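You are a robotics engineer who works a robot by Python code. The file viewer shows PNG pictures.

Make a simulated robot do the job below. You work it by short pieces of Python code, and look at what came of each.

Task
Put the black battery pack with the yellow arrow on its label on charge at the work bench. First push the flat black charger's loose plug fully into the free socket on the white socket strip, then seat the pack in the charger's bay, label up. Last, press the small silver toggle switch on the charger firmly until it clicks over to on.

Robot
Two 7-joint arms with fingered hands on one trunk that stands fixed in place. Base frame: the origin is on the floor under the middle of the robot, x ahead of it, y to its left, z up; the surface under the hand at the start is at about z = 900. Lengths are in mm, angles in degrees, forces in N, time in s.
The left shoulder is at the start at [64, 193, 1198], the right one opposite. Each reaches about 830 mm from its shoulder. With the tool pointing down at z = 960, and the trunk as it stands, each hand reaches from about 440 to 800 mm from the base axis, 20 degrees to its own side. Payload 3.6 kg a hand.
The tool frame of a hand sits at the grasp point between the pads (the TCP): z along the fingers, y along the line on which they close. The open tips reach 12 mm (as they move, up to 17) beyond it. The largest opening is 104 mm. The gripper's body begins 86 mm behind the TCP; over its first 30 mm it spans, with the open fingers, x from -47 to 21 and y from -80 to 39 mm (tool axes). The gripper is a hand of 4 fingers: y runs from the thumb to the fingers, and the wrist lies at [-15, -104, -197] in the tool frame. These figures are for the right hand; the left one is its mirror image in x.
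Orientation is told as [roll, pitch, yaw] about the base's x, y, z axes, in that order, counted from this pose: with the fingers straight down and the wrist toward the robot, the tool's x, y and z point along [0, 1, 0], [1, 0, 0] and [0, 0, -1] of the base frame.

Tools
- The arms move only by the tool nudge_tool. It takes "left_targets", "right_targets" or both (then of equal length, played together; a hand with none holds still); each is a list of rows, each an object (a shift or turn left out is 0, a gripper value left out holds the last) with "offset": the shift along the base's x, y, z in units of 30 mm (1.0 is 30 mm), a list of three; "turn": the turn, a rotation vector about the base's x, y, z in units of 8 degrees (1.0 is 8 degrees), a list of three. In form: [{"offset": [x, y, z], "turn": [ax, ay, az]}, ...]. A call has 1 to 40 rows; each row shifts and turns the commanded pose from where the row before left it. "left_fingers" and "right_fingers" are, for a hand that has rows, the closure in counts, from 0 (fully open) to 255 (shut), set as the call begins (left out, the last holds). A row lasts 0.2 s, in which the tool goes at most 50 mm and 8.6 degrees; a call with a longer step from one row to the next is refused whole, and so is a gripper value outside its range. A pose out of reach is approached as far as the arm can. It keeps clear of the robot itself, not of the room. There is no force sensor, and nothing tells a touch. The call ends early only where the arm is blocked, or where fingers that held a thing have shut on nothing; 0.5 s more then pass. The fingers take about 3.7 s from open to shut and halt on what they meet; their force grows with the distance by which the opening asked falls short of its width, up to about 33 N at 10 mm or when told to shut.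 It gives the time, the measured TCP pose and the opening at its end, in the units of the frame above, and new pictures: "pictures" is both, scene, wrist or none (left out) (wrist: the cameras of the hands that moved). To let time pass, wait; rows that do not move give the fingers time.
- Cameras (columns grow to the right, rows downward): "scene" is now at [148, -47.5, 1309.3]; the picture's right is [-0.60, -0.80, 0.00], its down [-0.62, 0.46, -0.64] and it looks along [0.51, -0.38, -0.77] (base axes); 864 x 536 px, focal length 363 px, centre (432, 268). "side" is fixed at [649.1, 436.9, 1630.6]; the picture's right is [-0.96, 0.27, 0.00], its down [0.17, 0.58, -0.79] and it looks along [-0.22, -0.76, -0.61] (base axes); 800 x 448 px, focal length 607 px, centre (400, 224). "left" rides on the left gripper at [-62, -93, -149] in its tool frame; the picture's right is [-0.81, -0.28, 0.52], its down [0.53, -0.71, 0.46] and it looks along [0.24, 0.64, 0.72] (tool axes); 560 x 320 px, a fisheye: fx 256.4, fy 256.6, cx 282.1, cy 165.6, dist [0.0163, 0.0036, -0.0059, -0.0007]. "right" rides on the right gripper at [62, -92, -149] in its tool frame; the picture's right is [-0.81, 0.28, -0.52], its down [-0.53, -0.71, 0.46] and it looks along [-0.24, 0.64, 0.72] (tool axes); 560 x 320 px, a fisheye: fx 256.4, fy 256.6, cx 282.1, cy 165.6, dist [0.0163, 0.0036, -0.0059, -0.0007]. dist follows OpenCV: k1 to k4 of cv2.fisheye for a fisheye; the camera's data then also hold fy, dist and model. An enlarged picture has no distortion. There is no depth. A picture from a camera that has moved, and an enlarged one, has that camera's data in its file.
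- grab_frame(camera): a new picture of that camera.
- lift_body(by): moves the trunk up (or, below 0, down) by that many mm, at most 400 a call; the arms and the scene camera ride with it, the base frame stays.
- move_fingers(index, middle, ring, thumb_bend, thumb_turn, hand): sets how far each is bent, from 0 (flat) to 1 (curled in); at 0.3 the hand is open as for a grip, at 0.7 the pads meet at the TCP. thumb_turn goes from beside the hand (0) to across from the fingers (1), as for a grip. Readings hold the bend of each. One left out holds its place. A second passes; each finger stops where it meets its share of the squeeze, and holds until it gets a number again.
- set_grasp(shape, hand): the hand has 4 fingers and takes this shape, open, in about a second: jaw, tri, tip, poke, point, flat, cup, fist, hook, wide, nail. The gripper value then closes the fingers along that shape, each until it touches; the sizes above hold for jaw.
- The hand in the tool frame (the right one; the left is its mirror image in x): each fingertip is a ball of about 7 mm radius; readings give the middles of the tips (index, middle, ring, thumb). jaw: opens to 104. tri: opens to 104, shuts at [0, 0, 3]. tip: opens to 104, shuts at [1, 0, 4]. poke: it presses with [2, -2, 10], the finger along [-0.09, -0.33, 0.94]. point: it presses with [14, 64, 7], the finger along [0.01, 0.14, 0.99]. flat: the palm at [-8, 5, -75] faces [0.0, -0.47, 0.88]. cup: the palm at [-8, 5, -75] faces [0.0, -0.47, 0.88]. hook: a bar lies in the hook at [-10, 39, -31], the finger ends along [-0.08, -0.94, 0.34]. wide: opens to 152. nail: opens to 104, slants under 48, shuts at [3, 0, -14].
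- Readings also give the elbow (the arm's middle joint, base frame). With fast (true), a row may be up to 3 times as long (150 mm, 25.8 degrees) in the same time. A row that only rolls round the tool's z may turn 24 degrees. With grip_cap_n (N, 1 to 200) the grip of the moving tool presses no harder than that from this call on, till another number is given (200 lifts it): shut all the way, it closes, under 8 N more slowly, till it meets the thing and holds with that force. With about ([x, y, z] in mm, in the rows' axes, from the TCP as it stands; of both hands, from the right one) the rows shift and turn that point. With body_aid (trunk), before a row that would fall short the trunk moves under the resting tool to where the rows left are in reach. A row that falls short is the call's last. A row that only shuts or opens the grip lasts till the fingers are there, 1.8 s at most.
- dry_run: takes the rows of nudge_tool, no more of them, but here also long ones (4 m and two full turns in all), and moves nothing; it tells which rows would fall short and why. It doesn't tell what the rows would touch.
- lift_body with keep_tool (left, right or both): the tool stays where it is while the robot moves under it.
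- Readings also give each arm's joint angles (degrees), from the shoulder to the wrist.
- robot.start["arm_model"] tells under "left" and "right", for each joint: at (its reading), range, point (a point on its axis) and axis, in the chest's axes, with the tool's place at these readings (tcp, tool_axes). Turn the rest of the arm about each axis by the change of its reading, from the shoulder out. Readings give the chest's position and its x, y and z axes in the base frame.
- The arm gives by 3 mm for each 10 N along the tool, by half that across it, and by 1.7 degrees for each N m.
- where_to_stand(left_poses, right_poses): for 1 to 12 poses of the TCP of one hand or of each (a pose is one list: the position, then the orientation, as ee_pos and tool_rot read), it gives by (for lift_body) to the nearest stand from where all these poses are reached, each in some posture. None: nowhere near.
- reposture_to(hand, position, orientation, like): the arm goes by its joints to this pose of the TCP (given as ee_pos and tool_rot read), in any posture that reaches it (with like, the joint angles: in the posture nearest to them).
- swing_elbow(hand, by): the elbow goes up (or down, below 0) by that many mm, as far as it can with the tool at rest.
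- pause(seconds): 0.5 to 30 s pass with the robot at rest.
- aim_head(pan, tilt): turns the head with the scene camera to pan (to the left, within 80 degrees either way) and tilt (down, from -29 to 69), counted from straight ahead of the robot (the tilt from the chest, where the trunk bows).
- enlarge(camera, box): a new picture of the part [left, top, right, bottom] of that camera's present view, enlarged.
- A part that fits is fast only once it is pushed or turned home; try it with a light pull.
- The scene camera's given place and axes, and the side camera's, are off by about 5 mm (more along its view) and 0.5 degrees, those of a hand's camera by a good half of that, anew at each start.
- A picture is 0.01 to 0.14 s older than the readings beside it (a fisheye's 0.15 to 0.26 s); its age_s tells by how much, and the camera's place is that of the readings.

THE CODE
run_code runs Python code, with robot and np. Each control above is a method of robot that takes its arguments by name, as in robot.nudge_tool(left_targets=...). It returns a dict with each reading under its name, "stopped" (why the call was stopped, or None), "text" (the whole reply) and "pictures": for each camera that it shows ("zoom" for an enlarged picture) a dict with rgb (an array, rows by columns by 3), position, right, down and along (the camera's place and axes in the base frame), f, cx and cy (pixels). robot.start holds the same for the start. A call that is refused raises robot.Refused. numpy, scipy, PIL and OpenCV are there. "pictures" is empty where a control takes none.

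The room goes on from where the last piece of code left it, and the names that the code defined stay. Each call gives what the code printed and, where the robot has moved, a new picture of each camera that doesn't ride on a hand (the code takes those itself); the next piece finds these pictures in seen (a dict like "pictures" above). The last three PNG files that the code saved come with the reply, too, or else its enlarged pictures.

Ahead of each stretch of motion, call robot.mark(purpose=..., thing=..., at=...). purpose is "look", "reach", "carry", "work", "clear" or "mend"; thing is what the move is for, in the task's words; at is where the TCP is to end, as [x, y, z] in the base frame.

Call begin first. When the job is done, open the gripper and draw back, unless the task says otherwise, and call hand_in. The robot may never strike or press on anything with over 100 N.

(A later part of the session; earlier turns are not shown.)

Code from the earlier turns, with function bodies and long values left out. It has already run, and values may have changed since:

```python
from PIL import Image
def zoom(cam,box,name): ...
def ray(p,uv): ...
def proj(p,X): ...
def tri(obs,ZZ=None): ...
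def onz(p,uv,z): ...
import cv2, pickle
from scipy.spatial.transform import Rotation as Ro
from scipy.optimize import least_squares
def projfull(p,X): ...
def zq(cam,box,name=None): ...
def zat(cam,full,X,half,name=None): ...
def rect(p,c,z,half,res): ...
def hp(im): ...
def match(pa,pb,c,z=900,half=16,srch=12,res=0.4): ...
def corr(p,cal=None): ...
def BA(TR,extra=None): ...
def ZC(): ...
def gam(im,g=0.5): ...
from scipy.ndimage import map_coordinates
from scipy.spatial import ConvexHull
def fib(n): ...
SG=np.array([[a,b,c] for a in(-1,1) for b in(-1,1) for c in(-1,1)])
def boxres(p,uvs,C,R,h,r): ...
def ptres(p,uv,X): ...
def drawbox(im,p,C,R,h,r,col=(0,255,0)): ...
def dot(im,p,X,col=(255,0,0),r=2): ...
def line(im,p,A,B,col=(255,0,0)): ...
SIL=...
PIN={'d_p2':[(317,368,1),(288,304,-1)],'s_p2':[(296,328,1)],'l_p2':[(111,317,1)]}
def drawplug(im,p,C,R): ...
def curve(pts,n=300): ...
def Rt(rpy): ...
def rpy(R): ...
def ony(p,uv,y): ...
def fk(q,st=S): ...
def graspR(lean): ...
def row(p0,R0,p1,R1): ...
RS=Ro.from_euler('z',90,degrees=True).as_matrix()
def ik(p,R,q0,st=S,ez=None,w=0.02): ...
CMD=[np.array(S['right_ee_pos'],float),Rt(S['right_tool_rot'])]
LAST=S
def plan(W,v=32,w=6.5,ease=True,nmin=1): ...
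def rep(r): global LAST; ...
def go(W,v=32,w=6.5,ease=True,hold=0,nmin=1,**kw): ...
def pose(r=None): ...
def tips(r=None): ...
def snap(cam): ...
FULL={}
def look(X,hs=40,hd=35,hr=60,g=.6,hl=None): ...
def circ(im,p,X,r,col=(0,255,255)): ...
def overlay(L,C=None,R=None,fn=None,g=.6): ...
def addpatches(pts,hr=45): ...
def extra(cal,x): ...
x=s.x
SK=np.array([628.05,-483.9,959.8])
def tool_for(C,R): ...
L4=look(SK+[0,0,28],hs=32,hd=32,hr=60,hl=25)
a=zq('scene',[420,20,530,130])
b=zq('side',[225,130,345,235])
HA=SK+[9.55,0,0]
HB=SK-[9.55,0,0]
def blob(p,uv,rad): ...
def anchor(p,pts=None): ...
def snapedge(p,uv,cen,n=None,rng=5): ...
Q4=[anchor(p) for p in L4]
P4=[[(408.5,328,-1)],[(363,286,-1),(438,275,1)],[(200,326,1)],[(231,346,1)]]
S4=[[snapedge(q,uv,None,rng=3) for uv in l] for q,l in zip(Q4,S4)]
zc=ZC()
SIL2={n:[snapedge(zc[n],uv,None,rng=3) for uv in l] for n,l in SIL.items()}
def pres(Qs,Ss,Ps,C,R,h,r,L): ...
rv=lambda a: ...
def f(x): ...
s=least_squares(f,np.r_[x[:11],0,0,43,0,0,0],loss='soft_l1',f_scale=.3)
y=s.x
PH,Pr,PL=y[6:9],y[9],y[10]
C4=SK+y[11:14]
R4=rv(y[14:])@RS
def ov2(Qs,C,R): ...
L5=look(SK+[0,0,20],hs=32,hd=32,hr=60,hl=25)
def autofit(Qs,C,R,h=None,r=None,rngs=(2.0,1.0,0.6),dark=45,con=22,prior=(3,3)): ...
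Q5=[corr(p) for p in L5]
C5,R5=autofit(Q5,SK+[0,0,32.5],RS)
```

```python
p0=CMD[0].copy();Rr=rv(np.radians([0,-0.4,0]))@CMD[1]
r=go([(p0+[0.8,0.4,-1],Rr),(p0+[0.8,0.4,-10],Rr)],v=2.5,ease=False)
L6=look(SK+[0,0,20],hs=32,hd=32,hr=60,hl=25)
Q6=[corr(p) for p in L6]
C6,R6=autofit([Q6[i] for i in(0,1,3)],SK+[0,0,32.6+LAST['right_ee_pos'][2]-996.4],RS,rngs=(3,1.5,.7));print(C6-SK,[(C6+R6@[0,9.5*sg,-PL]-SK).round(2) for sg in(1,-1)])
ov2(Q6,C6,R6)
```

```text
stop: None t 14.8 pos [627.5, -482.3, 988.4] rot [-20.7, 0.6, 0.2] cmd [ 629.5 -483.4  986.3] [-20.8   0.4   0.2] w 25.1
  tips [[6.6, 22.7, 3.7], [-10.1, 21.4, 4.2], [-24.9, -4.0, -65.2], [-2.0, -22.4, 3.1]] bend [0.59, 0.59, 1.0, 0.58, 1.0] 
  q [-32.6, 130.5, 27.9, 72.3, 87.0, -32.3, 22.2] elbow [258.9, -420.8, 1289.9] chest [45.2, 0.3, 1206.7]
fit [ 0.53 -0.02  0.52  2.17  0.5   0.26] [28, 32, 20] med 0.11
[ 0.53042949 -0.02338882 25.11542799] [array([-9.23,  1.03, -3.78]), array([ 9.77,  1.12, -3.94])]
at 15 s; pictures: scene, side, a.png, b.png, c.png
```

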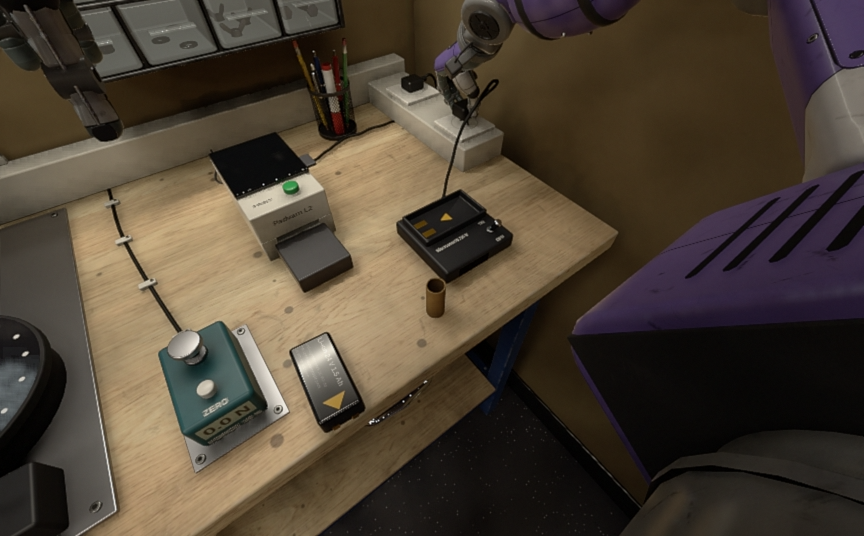

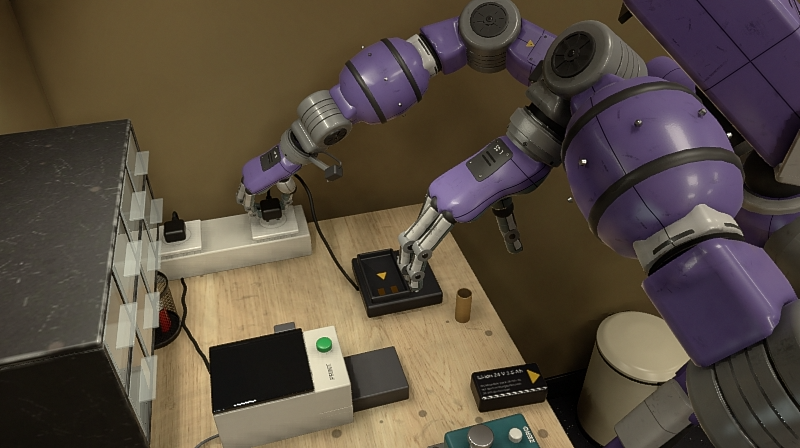

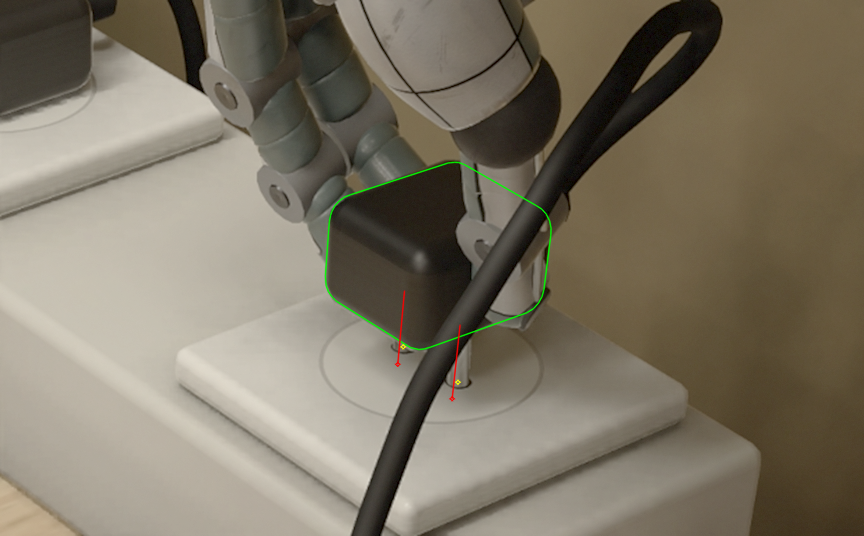

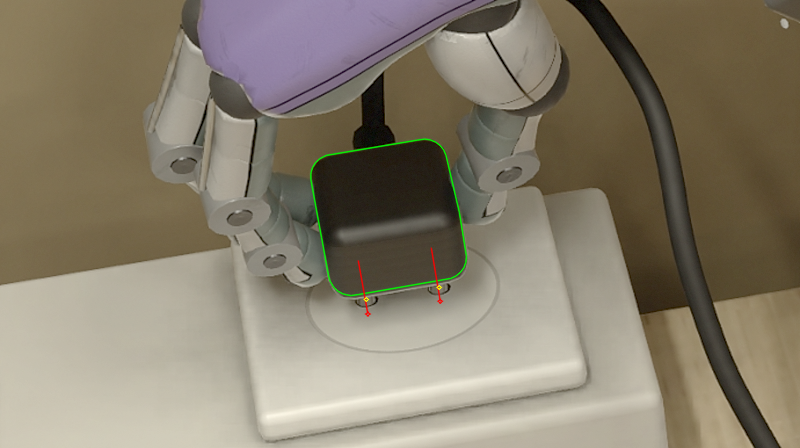

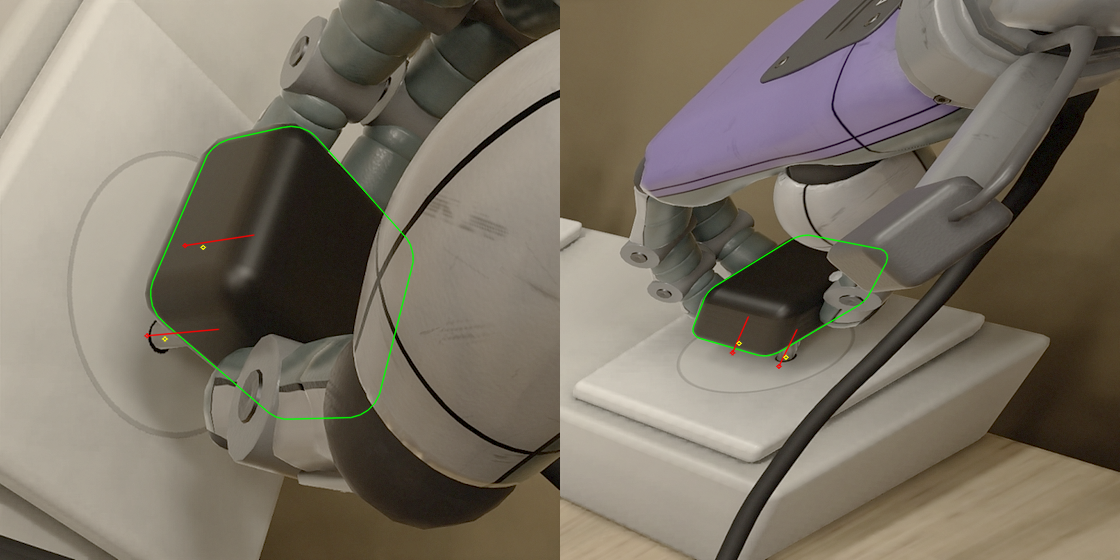

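```python
p0=CMD[0].copy();Rr=rv(np.radians([-0.7,0,0]))@CMD[1]
r=go([(p0+[0,-0.7,-17],Rr)],v=3,ease=False)
# plate corner-free anchoring: use the other plug as a fixed reference
def plugcheck(z0):
    global L7,Q7,C7,R7
    L7=look(SK+[0,0,15],hs=32,hd=32,hr=60,hl=25)
    Q7=[corr(p) for p in L7]
    C7,R7=autofit([Q7[i] for i in(0,1,3)],SK+[0,0,z0],RS,rngs=(3,1.5,.7));print(C7-SK)
    ov2(Q7,C7,R7)
plugcheck(25.3+LAST['right_ee_pos'][2]-988.4)
```

```text
stop: None t 16.2 pos [629.1, -481.8, 978.7] rot [-21.8, 0.0, 0.1] cmd [ 629.5 -484.1  969.3] [-21.5   0.4   0.2] w 25.1
  tips [[6.5, 21.1, 4.6], [-10.1, 21.4, 4.2], [-24.9, -4.0, -65.2], [-2.7, -23.3, 2.9]] bend [0.59, 0.59, 1.0, 0.58, 1.0] 
  q [-33.6, 131.3, 26.8, 72.8, 83.4, -30.8, 26.3] elbow [261.9, -416.9, 1284.8] chest [43.1, 1.0, 1206.8]
fit [0.33 0.   0.92 0.61 0.3  0.3 ] [24, 40, 1] med 0.07
[ 0.33136037  0.00461524 16.52097231]
at 16 s; pictures: scene, side, a.png, b.png, c.png
```

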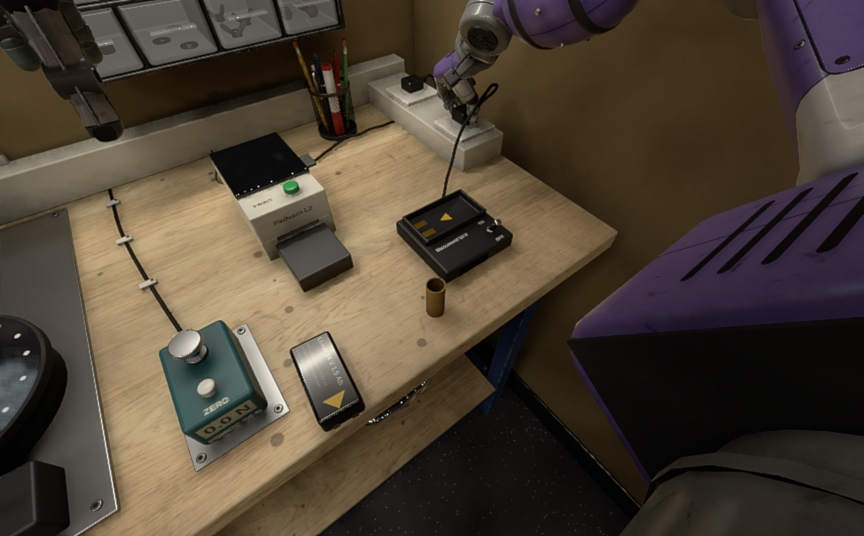

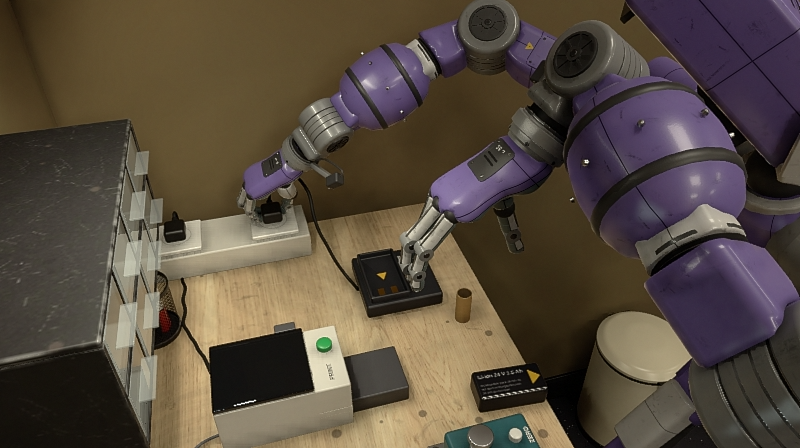

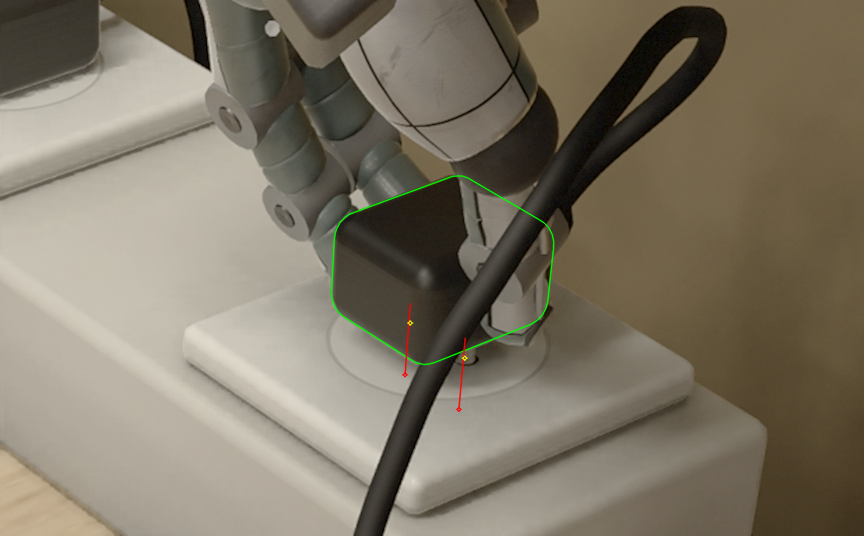

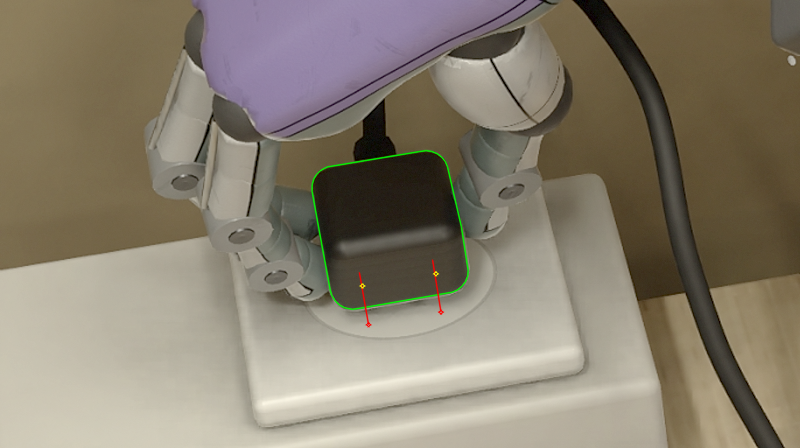

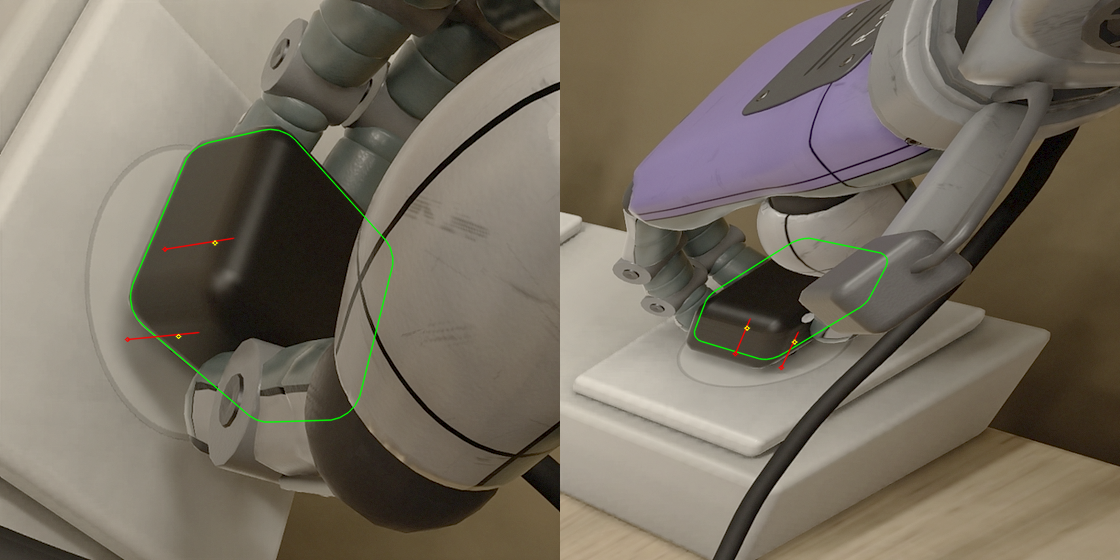

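```python
p0=CMD[0].copy()
r=go([(p0+[0,-0.4,-8],CMD[1])],v=2.7,ease=False)
plugcheck(16.5+LAST['right_ee_pos'][2]-978.7)
print(tips().round(1))
```

```text
stop: None t 17.1 pos [628.9, -481.0, 974.5] rot [-21.8, -0.2, 0.1] cmd [ 629.5 -484.5  961.3] [-21.5   0.4   0.2] w 25.4
  tips [[6.5, 21.1, 4.6], [-9.8, 20.8, 3.4], [-24.9, -4.0, -65.2], [-2.5, -24.2, 3.3]] bend [0.6, 0.6, 1.0, 0.58, 1.0] 
  q [-34.5, 131.5, 26.8, 72.4, 82.7, -30.0, 27.4] elbow [260.7, -416.1, 1281.3] chest [43.1, 1.6, 1206.4]
fit [ 0.18 -0.11 -0.83  0.65 -0.05  0.4 ] [24, 40, 4] med 0.11
[ 0.17841251 -0.1138219  11.46871248]
[[ 650.  -476.6  967.9]
 [ 649.7 -491.3  975.1]
 [ 624.7 -479.9 1044.3]
 [ 604.7 -484.6  972.3]]
at 17 s; pictures: scene, side, a.png, b.png, c.png
```

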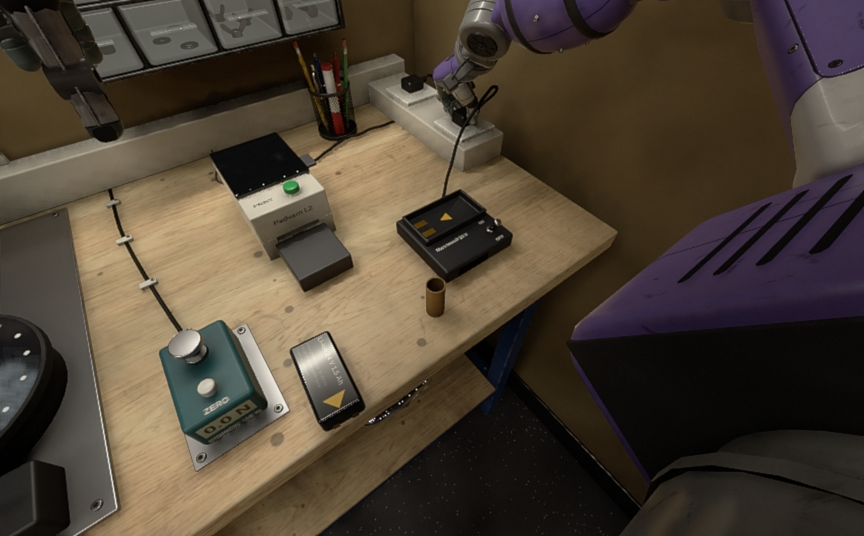

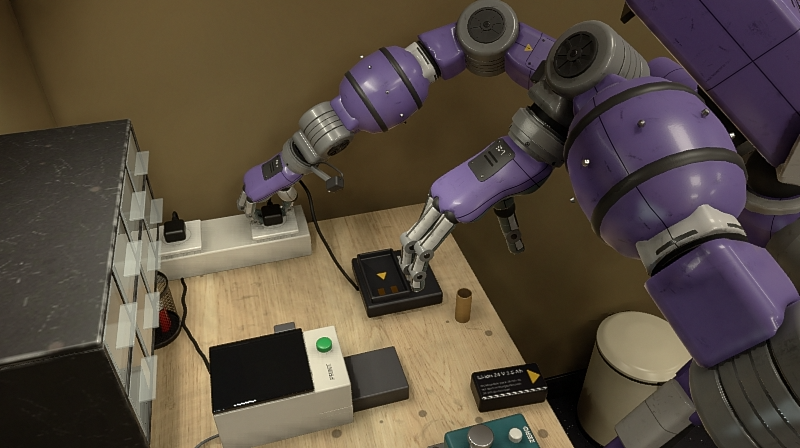

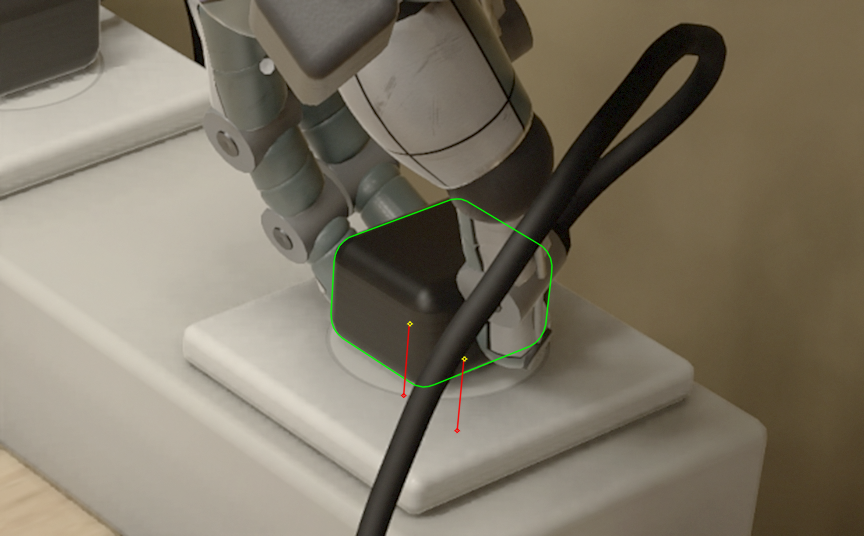

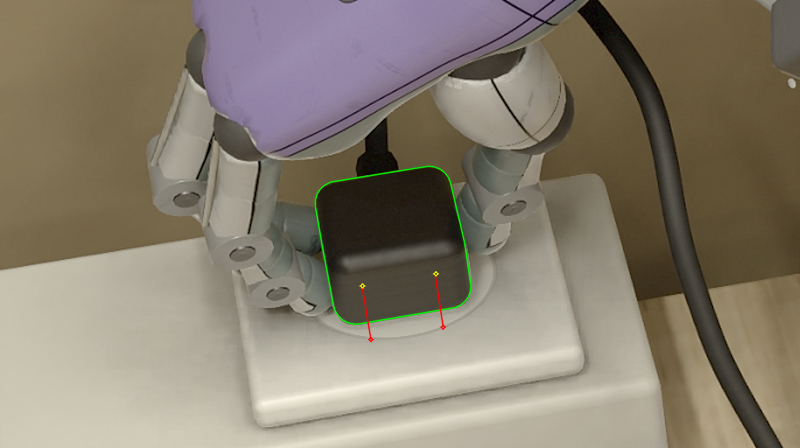

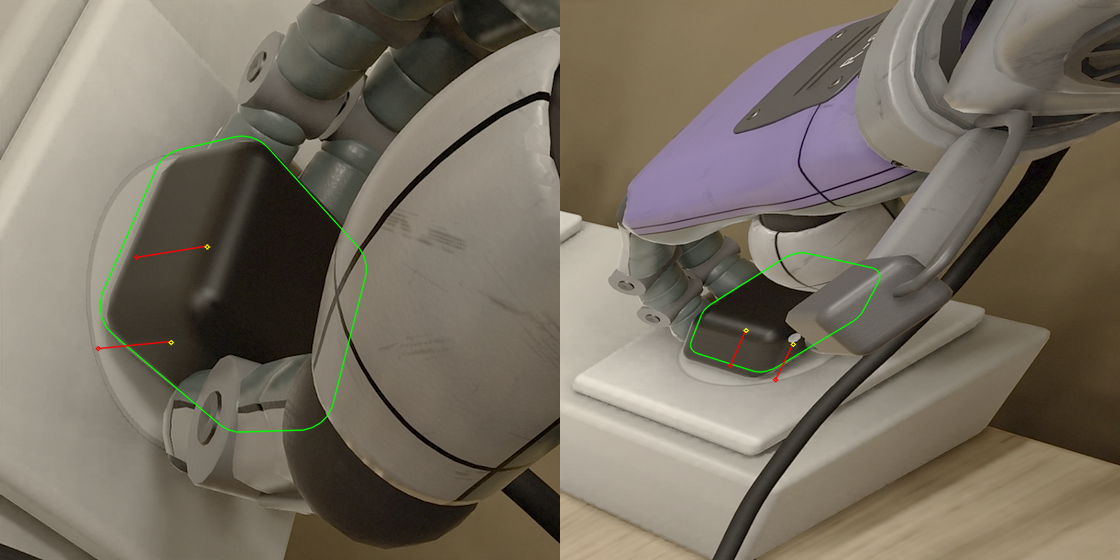

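```python
r=go([([629.3,-483.4,977.3],CMD[1])],v=5,ease=False)
plugcheck(12)
```

```text
stop: None t 18.2 pos [628.4, -482.9, 975.2] rot [-21.6, 0.5, 0.2] cmd [ 629.3 -483.4  977.3] [-21.5   0.4   0.2] w 24.9
  tips [[6.5, 21.1, 4.6], [-9.9, 20.8, 3.9], [-24.9, -4.0, -65.2], [-2.3, -23.1, 3.7]] bend [0.59, 0.59, 1.0, 0.58, 1.0] 
  q [-33.5, 131.0, 26.8, 73.0, 83.8, -31.0, 25.7] elbow [259.2, -419.4, 1284.1] chest [46.8, -0.2, 1205.8]
fit [ 0.15 -0.04 -0.52  0.44 -0.04  0.04] [24, 39, 2] med 0.05
[ 0.14597382 -0.03830212 11.47807715]
at 18 s; pictures: scene, side, a.png, b.png, c.png
```

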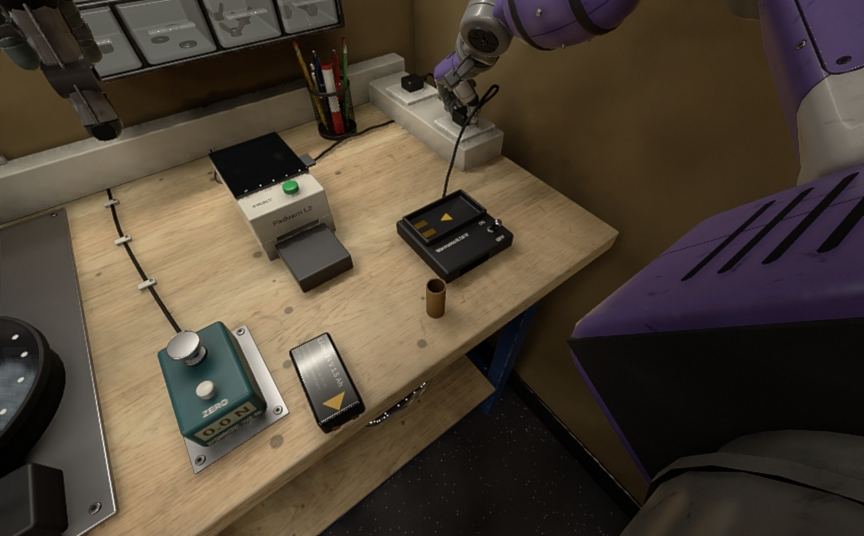

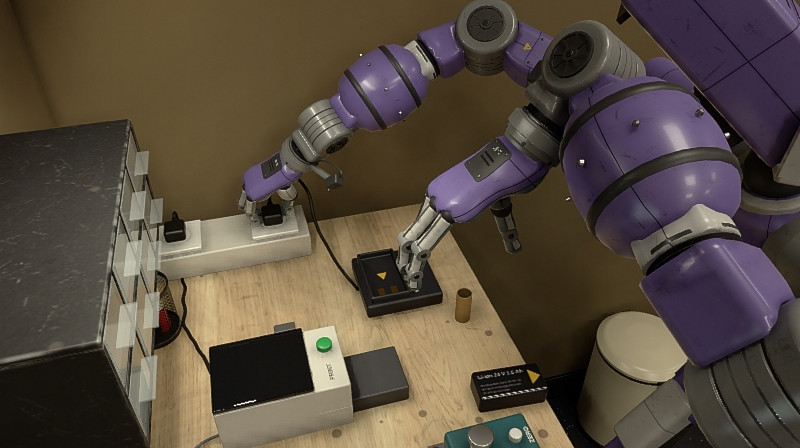

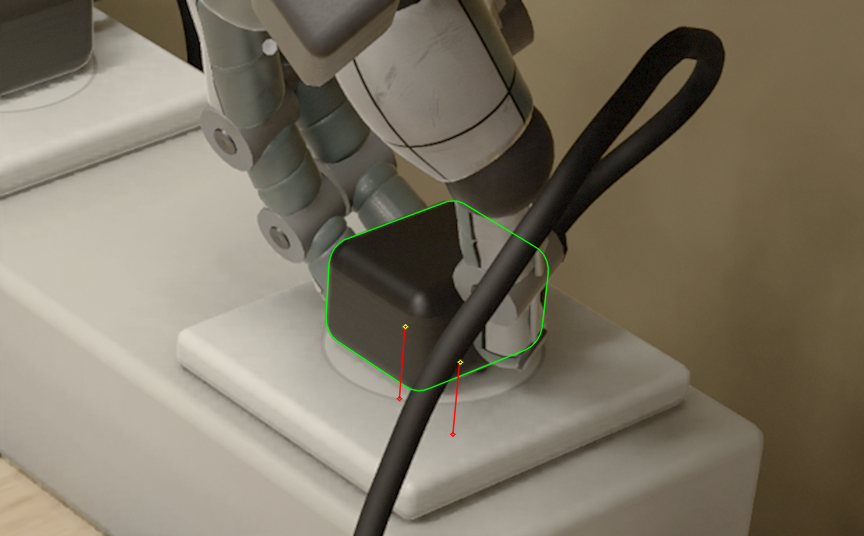

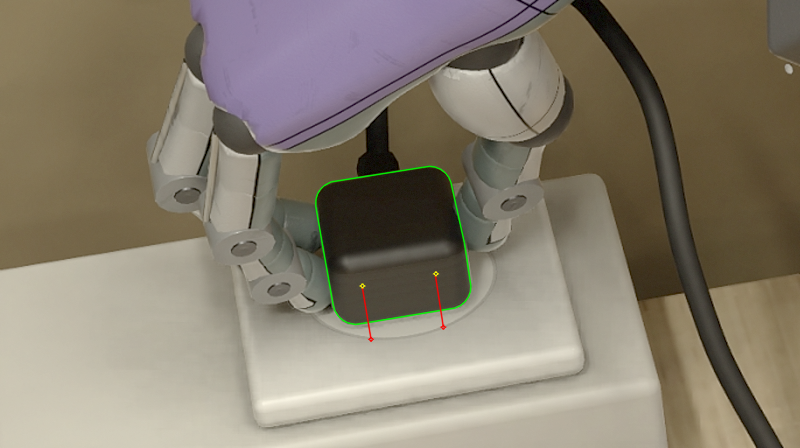

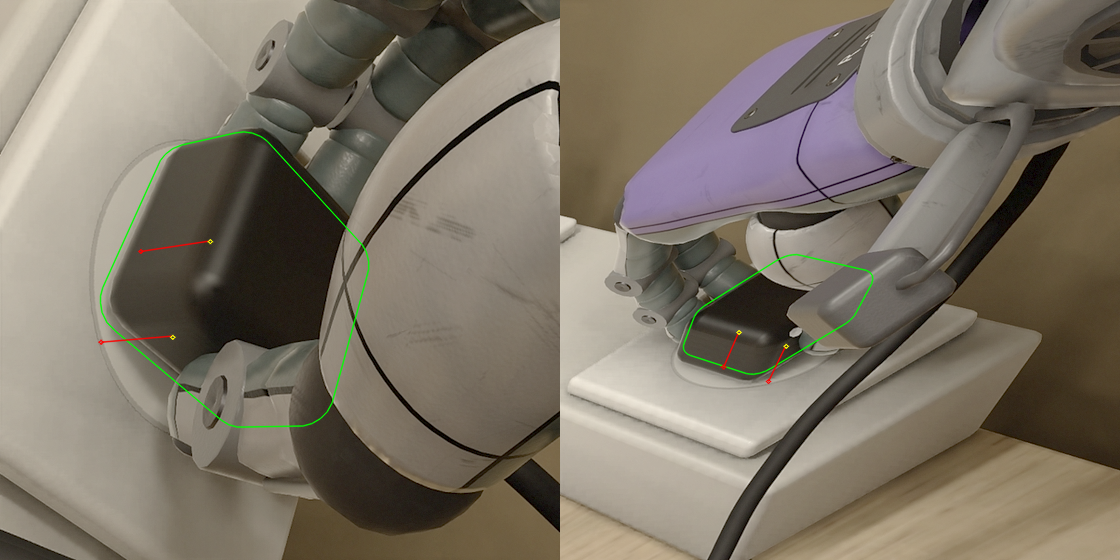

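```python
zc=ZC()
SP={'s_pack':[(262,125),(300,106),(350,81),(405,56),(428,58),(460,122),(510,225),(560,325),(590,392),(585,412),(500,460),(425,504),(405,501),(380,470),(340,378),(290,258),(252,165),(249,142)],
'd_pack':[(185,133),(300,114),(420,95),(480,85),(170,148),(163,205),(170,245),(195,318),(215,367),(230,375),(330,358),(450,337),(590,314),(520,79),(548,77),(580,124)],
'r_pack':[(368,188),(385,188),(420,207),(465,232),(489,262),(485,280),(400,326),(300,381),(250,407),(200,388),(130,358),(82,322),(90,309),(200,260),(300,217)],
'l_pack':[(130,215),(190,197),(260,177),(280,185),(350,315),(440,478),(123,235),(170,340),(240,490)]}
SP={n:[snapedge(zc[n],uv,None,rng=3) for uv in l] for n,l in SP.items()}
Rz=lambda a:Ro.from_euler('z',a,degrees=True).as_matrix()
def f(x): return np.concatenate([boxres(zc[n],u,x[:3],Rz(x[3]),x[4:7],x[7]) for n,u in SP.items()])
s=least_squares(f,[349,-49,917,-5.5,50,25,17,4],loss='soft_l1',f_scale=.3);print(s.x.round(2),np.median(np.abs(s.fun)),np.abs(s.fun).max())
BC=s.x[:3];Byaw=s.x[3];BH=s.x[4:7];Br=s.x[7]
ims=[]
for n in ['s_pack','d_pack']:
    im=gam(zc[n]['rgb'],.6).copy();drawbox(im,zc[n],BC,Rz(Byaw),BH,Br);ims.append(im[:,:800])
Image.fromarray(np.vstack(ims)).save('a.png')
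print('gauge base corner',onz(zc['s_pack'],(153,392),903),'plate corner',onz(zc['s_pack'],(246,410),903),onz(zc['s_pack'],(56,18),903),onz(zc['s_pack'],(20,85),903))
# bay rectified at rim height in 4 views
ims=[]
for n in ['s_chg','d_plug','r_chg','l_chg']:
    im=gam(rect(zc[n],(466,-311),941.3,70,.25),.45)[110:450].copy()
    for k in range(-60,61,10):
        cv2.line(im,(280+k*4,165),(280+k*4,175),(0,255,0),1)
    for k in range(-40,41,10): cv2.line(im,(275,170+k*4),(285,170+k*4),(0,255,0),1)
    ims.append(im)
Image.fromarray(np.vstack([np.hstack(ims[:2]),np.hstack(ims[2:])])).save('b.png')
FULL['scene']=snap('scene');FULL['side']=snap('side')
a=zat('scene',FULL['scene'],[466,-311,935],32,'s_bay');b=zat('side',FULL['side'],[466,-311,935],30,'d_bay')
Image.fromarray(gam(np.vstack([a['rgb'],np.pad(b['rgb'],((0,0),(0,64),(0,0)))]),.45)).save('c.png')
```

```text
[348.58 -49.21 917.48  -5.11  50.    24.89  16.88   5.29] 0.06346528973285182 1.9888229034841984
gauge base corner [366.   17.8 903. ] plate corner [348.   1. 903.] [486.7   0.7 903. ] [471.2  16.2 903. ]
at 18 s; pictures: a.png, b.png, c.png
```

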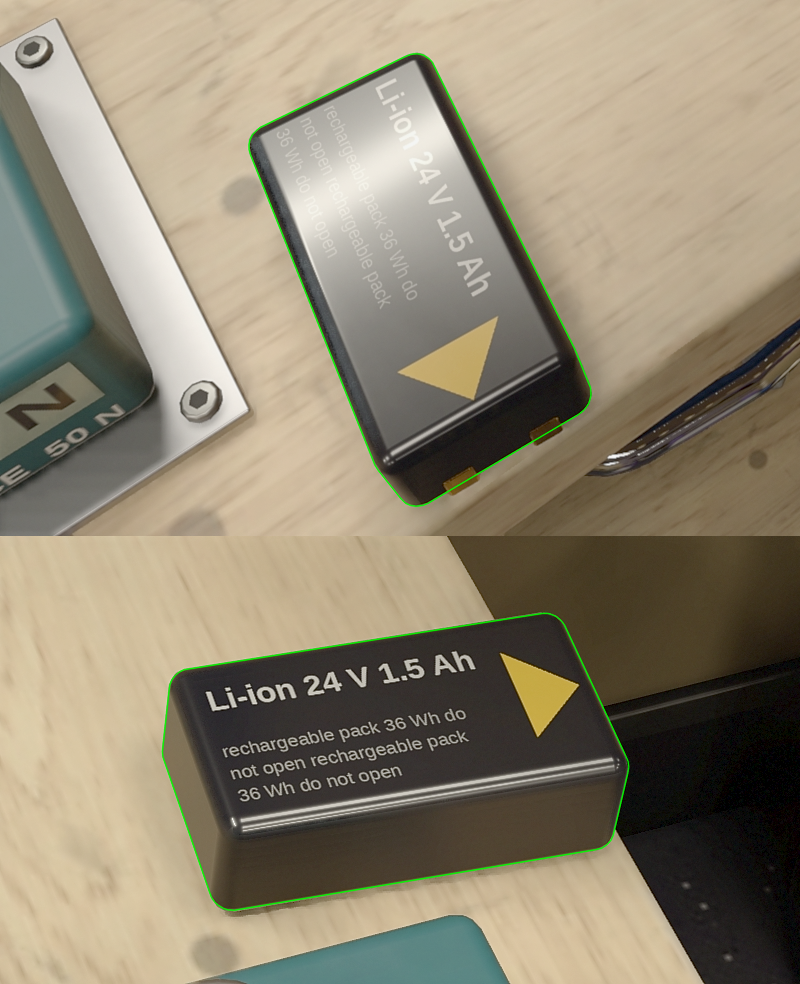

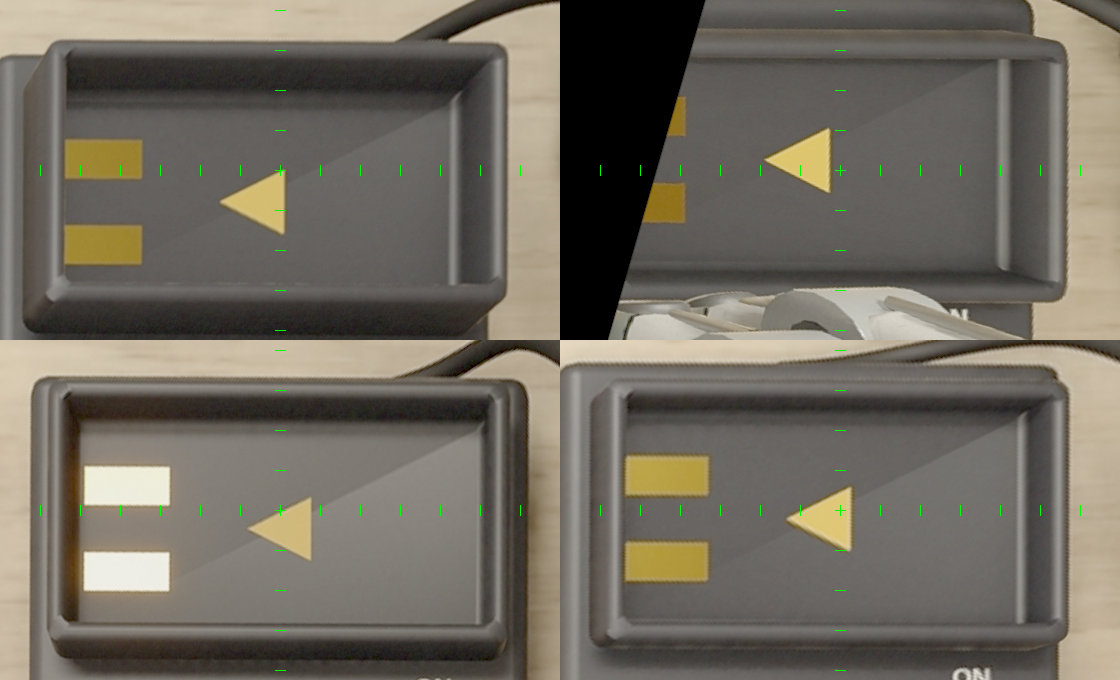

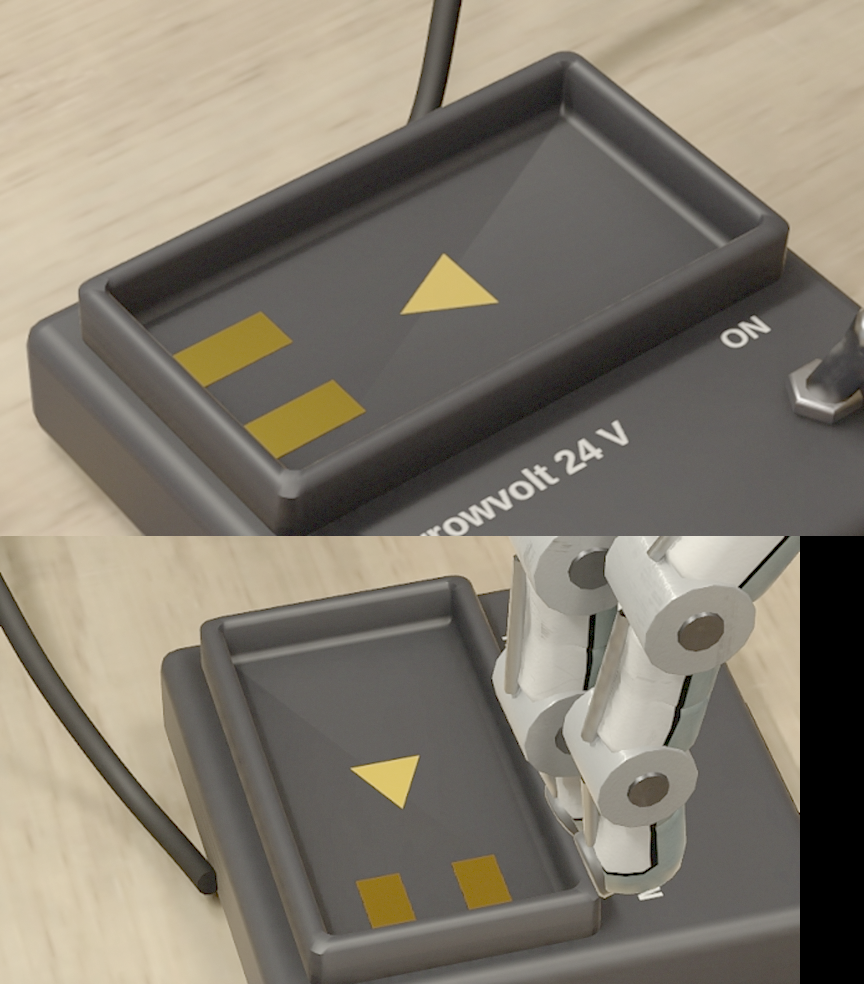

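```python
zc=ZC()
for o in [{'s_bay':(400,314.5),'d_bay':(403.5,809.5-536)},{'s_bay':(444,252.5),'d_bay':(350,768.5-536)},{'s_bay':(499,302),'d_bay':(419.5,755-536)}]: print(*tri(o,zc))
zz={'s':corr(FULL['scene']),'d':corr(FULL['side'])}
cd=curve([(358,288),(345,271),(333,252),(322,230),(315,207),(309,190),(300,180),(290,176)])
for uv in [(445,193),(449,172),(454,152),(461,132),(470,115),(480,99),(489,88),(494,86)]:
    o,d=ray(zz['s'],uv);res=[]
    for w in cd:
        o2,d2=ray(zz['d'],w);n=np.cross(d,d2);res.append((o2-o)@n/np.linalg.norm(n))
    i=np.argmin(np.abs(res));print(uv,*tri({'s':uv,'d':cd[i]},zz))
GB=Rt([0,0,90+Byaw]);gb=BC+[0,0,5+4]+0.7*GB[:,0]
W=[([628.5,-474,1003],CMD[1]),([612,-432,1058],Rt([-18,0,6])),([480,-250,1055],Rt([-7,0,48])),(gb+[8,-12,75],Rt([0,0,82])),(gb+[0,0,40],GB)]
rows,Q=plan(W,v=38);print(len(rows),robot.dry_run(right_targets=rows)['text'],max(np.linalg.norm(a['offset'])*30 for a in rows))
```

```text
[ 465.9 -302.1  931.8] [0.1, 0.1]
[ 474.2 -318.8  931.8] [0.2, 0.2]
[ 457.7 -318.7  931.9] [0.1, 0.1]
(445, 193) [ 523.5 -356.2  921.1] [0.1, 0.1]
(449, 172) [ 536.9 -374.2  947.9] [0.1, 0.1]
(454, 152) [ 547.4 -391.8  973.6] [0.1, 0.1]
(461, 132) [ 553.5 -409.4 1000. ] [0.2, 0.2]
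(470, 115) [ 556.  -428.3 1021.7] [0.1, 0.1]
(480, 99) [ 561.3 -451.8 1038.6] [0.1, 0.1]
(489, 88) [ 576.  -484.2 1041.9] [0.1, 0.1]
(494, 86) [ 585.5 -505.  1035.5] [0.6, 0.6]
19 every row is in reach
right fingertips at the last pose, as now bent (base frame): [[341.0, -27.0, 963.0], [358.0, -29.0, 963.0], [371.0, -55.0, 1032.0], [346.0, -72.0, 964.0]] 42.21647430238791
at 18 s; pictures: scene, side
```

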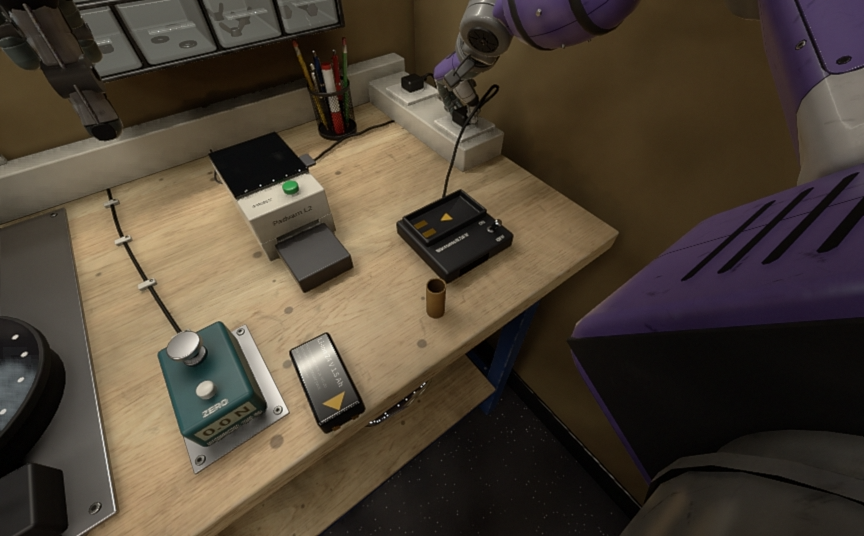

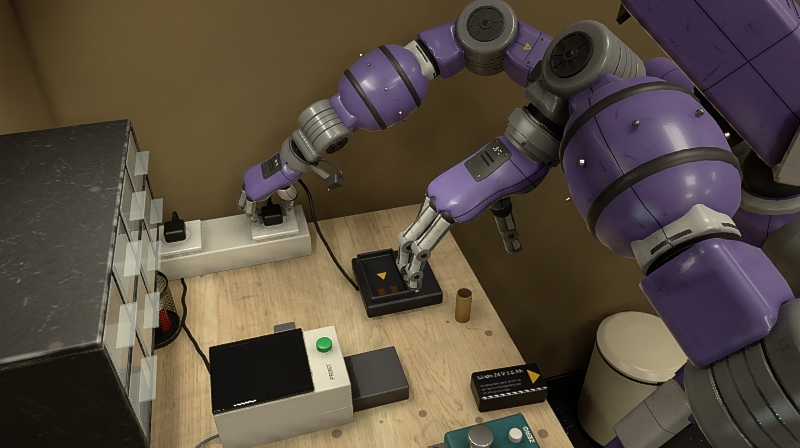

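```python
robot.mark(purpose='clear',thing="charger's plug",at=CMD[0].round(0).tolist())
rep(robot.nudge_tool(right_targets=[{'offset':[0,0,0]}],right_fingers=112))
assert LAST['right_grip_width']>48
W=[([630,-472,1004],CMD[1]),([635,-425,1040],Rt([-19,0,3])),([590,-340,1055],Rt([-13,0,24])),([480,-215,1052],Rt([-6,0,54])),(gb+[10,-14,82],Rt([0,0,81])),(gb+[0,0,36],GB)]
rows,Q=plan(W,v=38);t=robot.dry_run(right_targets=rows)['text'];print(len(rows),t);assert 'every row' in t
robot.mark(purpose='reach',thing="black battery pack",at=gb.round(0).tolist())
r=go(W,v=38,right_fingers=90)
print(((tips()-BC)@Rz(Byaw)).round(1))
L8=look(BC+[0,0,20],hs=75,hd=55,hr=100)
overlay(L8,fn=lambda im,q:drawbox(im,q,BC,Rz(Byaw),BH,Br))
```

```text
stop: None t 19.7 pos [627.7, -482.1, 978.8] rot [-21.6, 0.5, 0.2] cmd [ 629.3 -483.4  977.3] [-21.5   0.4   0.2] w 59.1
  tips [[9.1, 38.2, 4.1], [-8.9, 36.7, 3.7], [-24.4, -6.8, -55.7], [0.0, -38.3, 3.7]] bend [0.47, 0.47, 0.95, 0.48, 1.0] 
  q [-33.2, 131.0, 26.8, 73.2, 83.9, -31.2, 25.7] elbow [261.9, -419.4, 1286.4] chest [45.7, 0.8, 1206.5]
19 every row is in reach
right fingertips at the last pose, as now bent (base frame): [[341.0, -11.0, 959.0], [359.0, -13.0, 959.0], [371.0, -58.0, 1019.0], [343.0, -86.0, 960.0]]
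stop: None t 24.0 pos [345.5, -48.2, 962.0] rot [-0.2, 0.0, 85.0] cmd [347.9 -49.1 962.5] [ 0.   0.  84.9] w 66.5
  tips [[8.9, 40.0, 3.9], [-8.9, 41.0, 4.3], [-24.9, -6.6, -55.3], [-0.2, -41.4, 2.8]] bend [0.44, 0.44, 0.95, 0.45, 0.99] 
  q [-33.3, 136.2, 45.6, 133.2, 100.0, -22.8, -10.9] elbow [282.3, -392.5, 1306.5] chest [45.7, 0.7, 1206.8]
[[-12.1  40.7  40.6]
 [  5.7  41.7  40.3]
 [ 21.6  -5.8  99.9]
 [ -2.9 -40.7  41.7]]
at 24 s; pictures: scene, side, a.png, b.png, c.png
```

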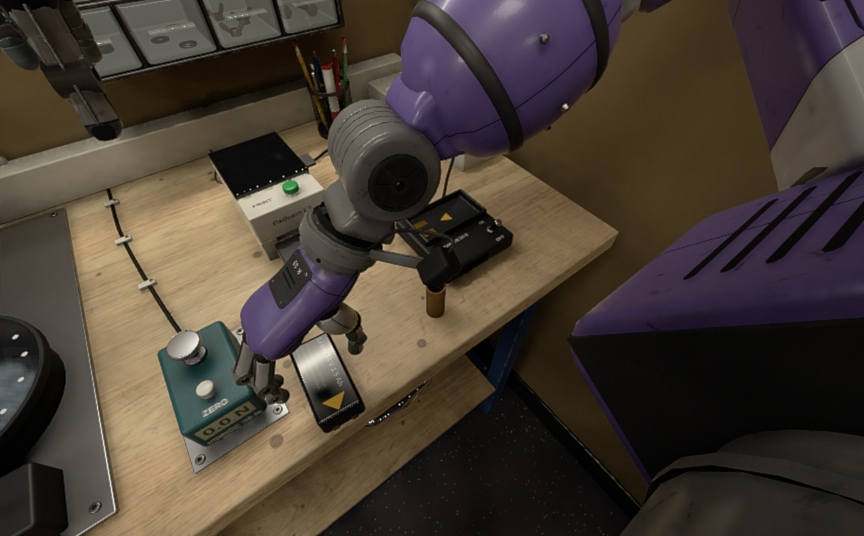

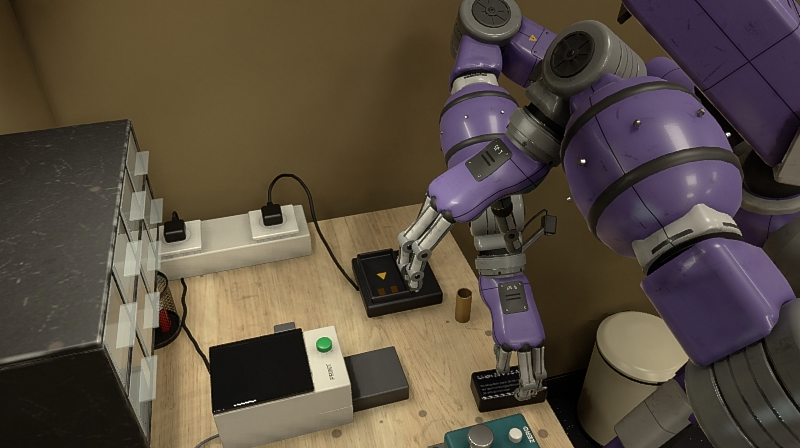

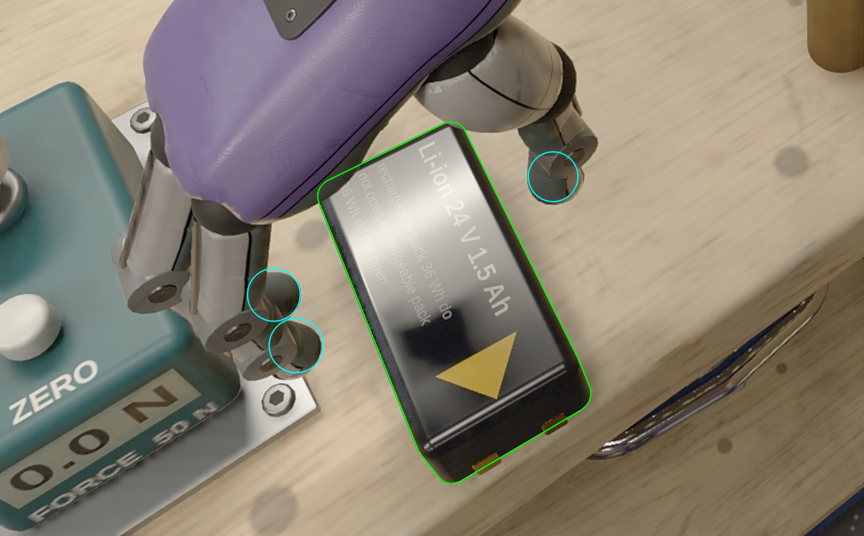

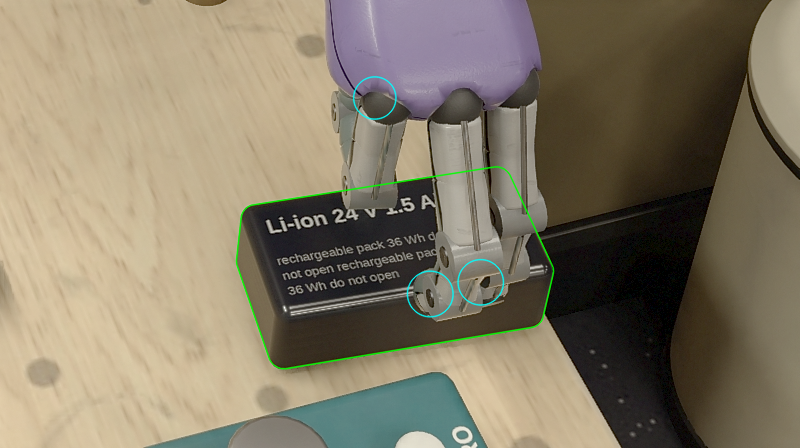

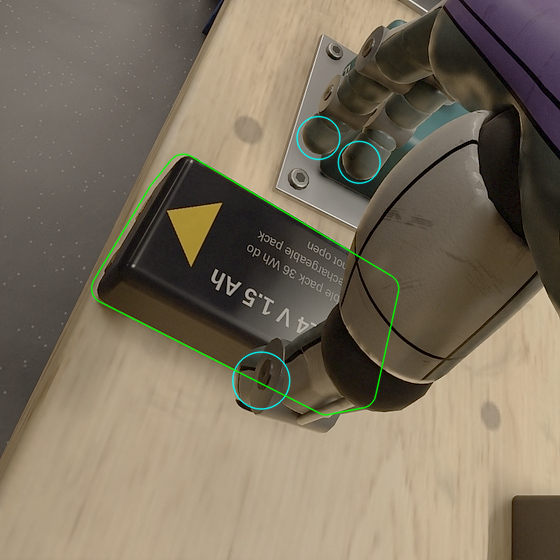

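```python
gb2=gb+[1.8,-0.5,0]
r=go([(gb2,GB)],v=15)
rep(robot.nudge_tool(right_targets=[{'offset':[0,0,0]}],right_fingers=255))
print(((tips()-BC)@Rz(Byaw)).round(1))
L9=look(BC+[0,0,10],hs=65,hd=45,hr=100)
overlay(L9,fn=lambda im,q:drawbox(im,q,BC,Rz(Byaw),BH,Br))
C9,R9=autofit([corr(p) for p in L9[:2]],BC,Rz(Byaw),BH,Br,dark=70)
```

```text
stop: None t 25.4 pos [347.7, -48.1, 926.5] rot [-0.2, 0.0, 85.0] cmd [349.7 -49.6 926.5] [ 0.   0.  84.9] w 66.5
  tips [[8.9, 40.0, 3.9], [-8.9, 41.0, 4.3], [-24.9, -6.6, -55.3], [-0.2, -41.4, 2.8]] bend [0.44, 0.44, 0.95, 0.45, 0.99] 
  q [-40.5, 136.7, 45.3, 131.3, 89.2, -21.0, -5.8] elbow [288.8, -392.6, 1277.4] chest [45.3, 0.1, 1207.3]
stop: None t 27.3 pos [348.0, -48.1, 926.6] rot [-0.2, 0.1, 85.0] cmd [349.7 -49.6 926.5] [ 0.   0.  84.9] w 37.6
  tips [[8.1, 28.3, 3.8], [-9.2, 28.6, 4.8], [-24.9, -7.2, -60.8], [0.0, -30.1, 2.9]] bend [0.54, 0.54, 0.99, 0.55, 1.0] 
  q [-40.5, 136.7, 45.3, 131.3, 89.1, -21.1, -5.7] elbow [288.8, -392.6, 1277.4] chest [45.4, 0.2, 1207.3]
[[ -8.8  29.3   5.2]
 [  8.5  29.7   4.3]
 [ 24.   -6.   70. ]
 [ -0.6 -29.    6.3]]
fit [ 0.01 -1.05  0.03 -0.16 -0.04 -0.14] [20, 25] med 0.03
at 27 s; pictures: scene, side, a.png, b.png, c.png
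```

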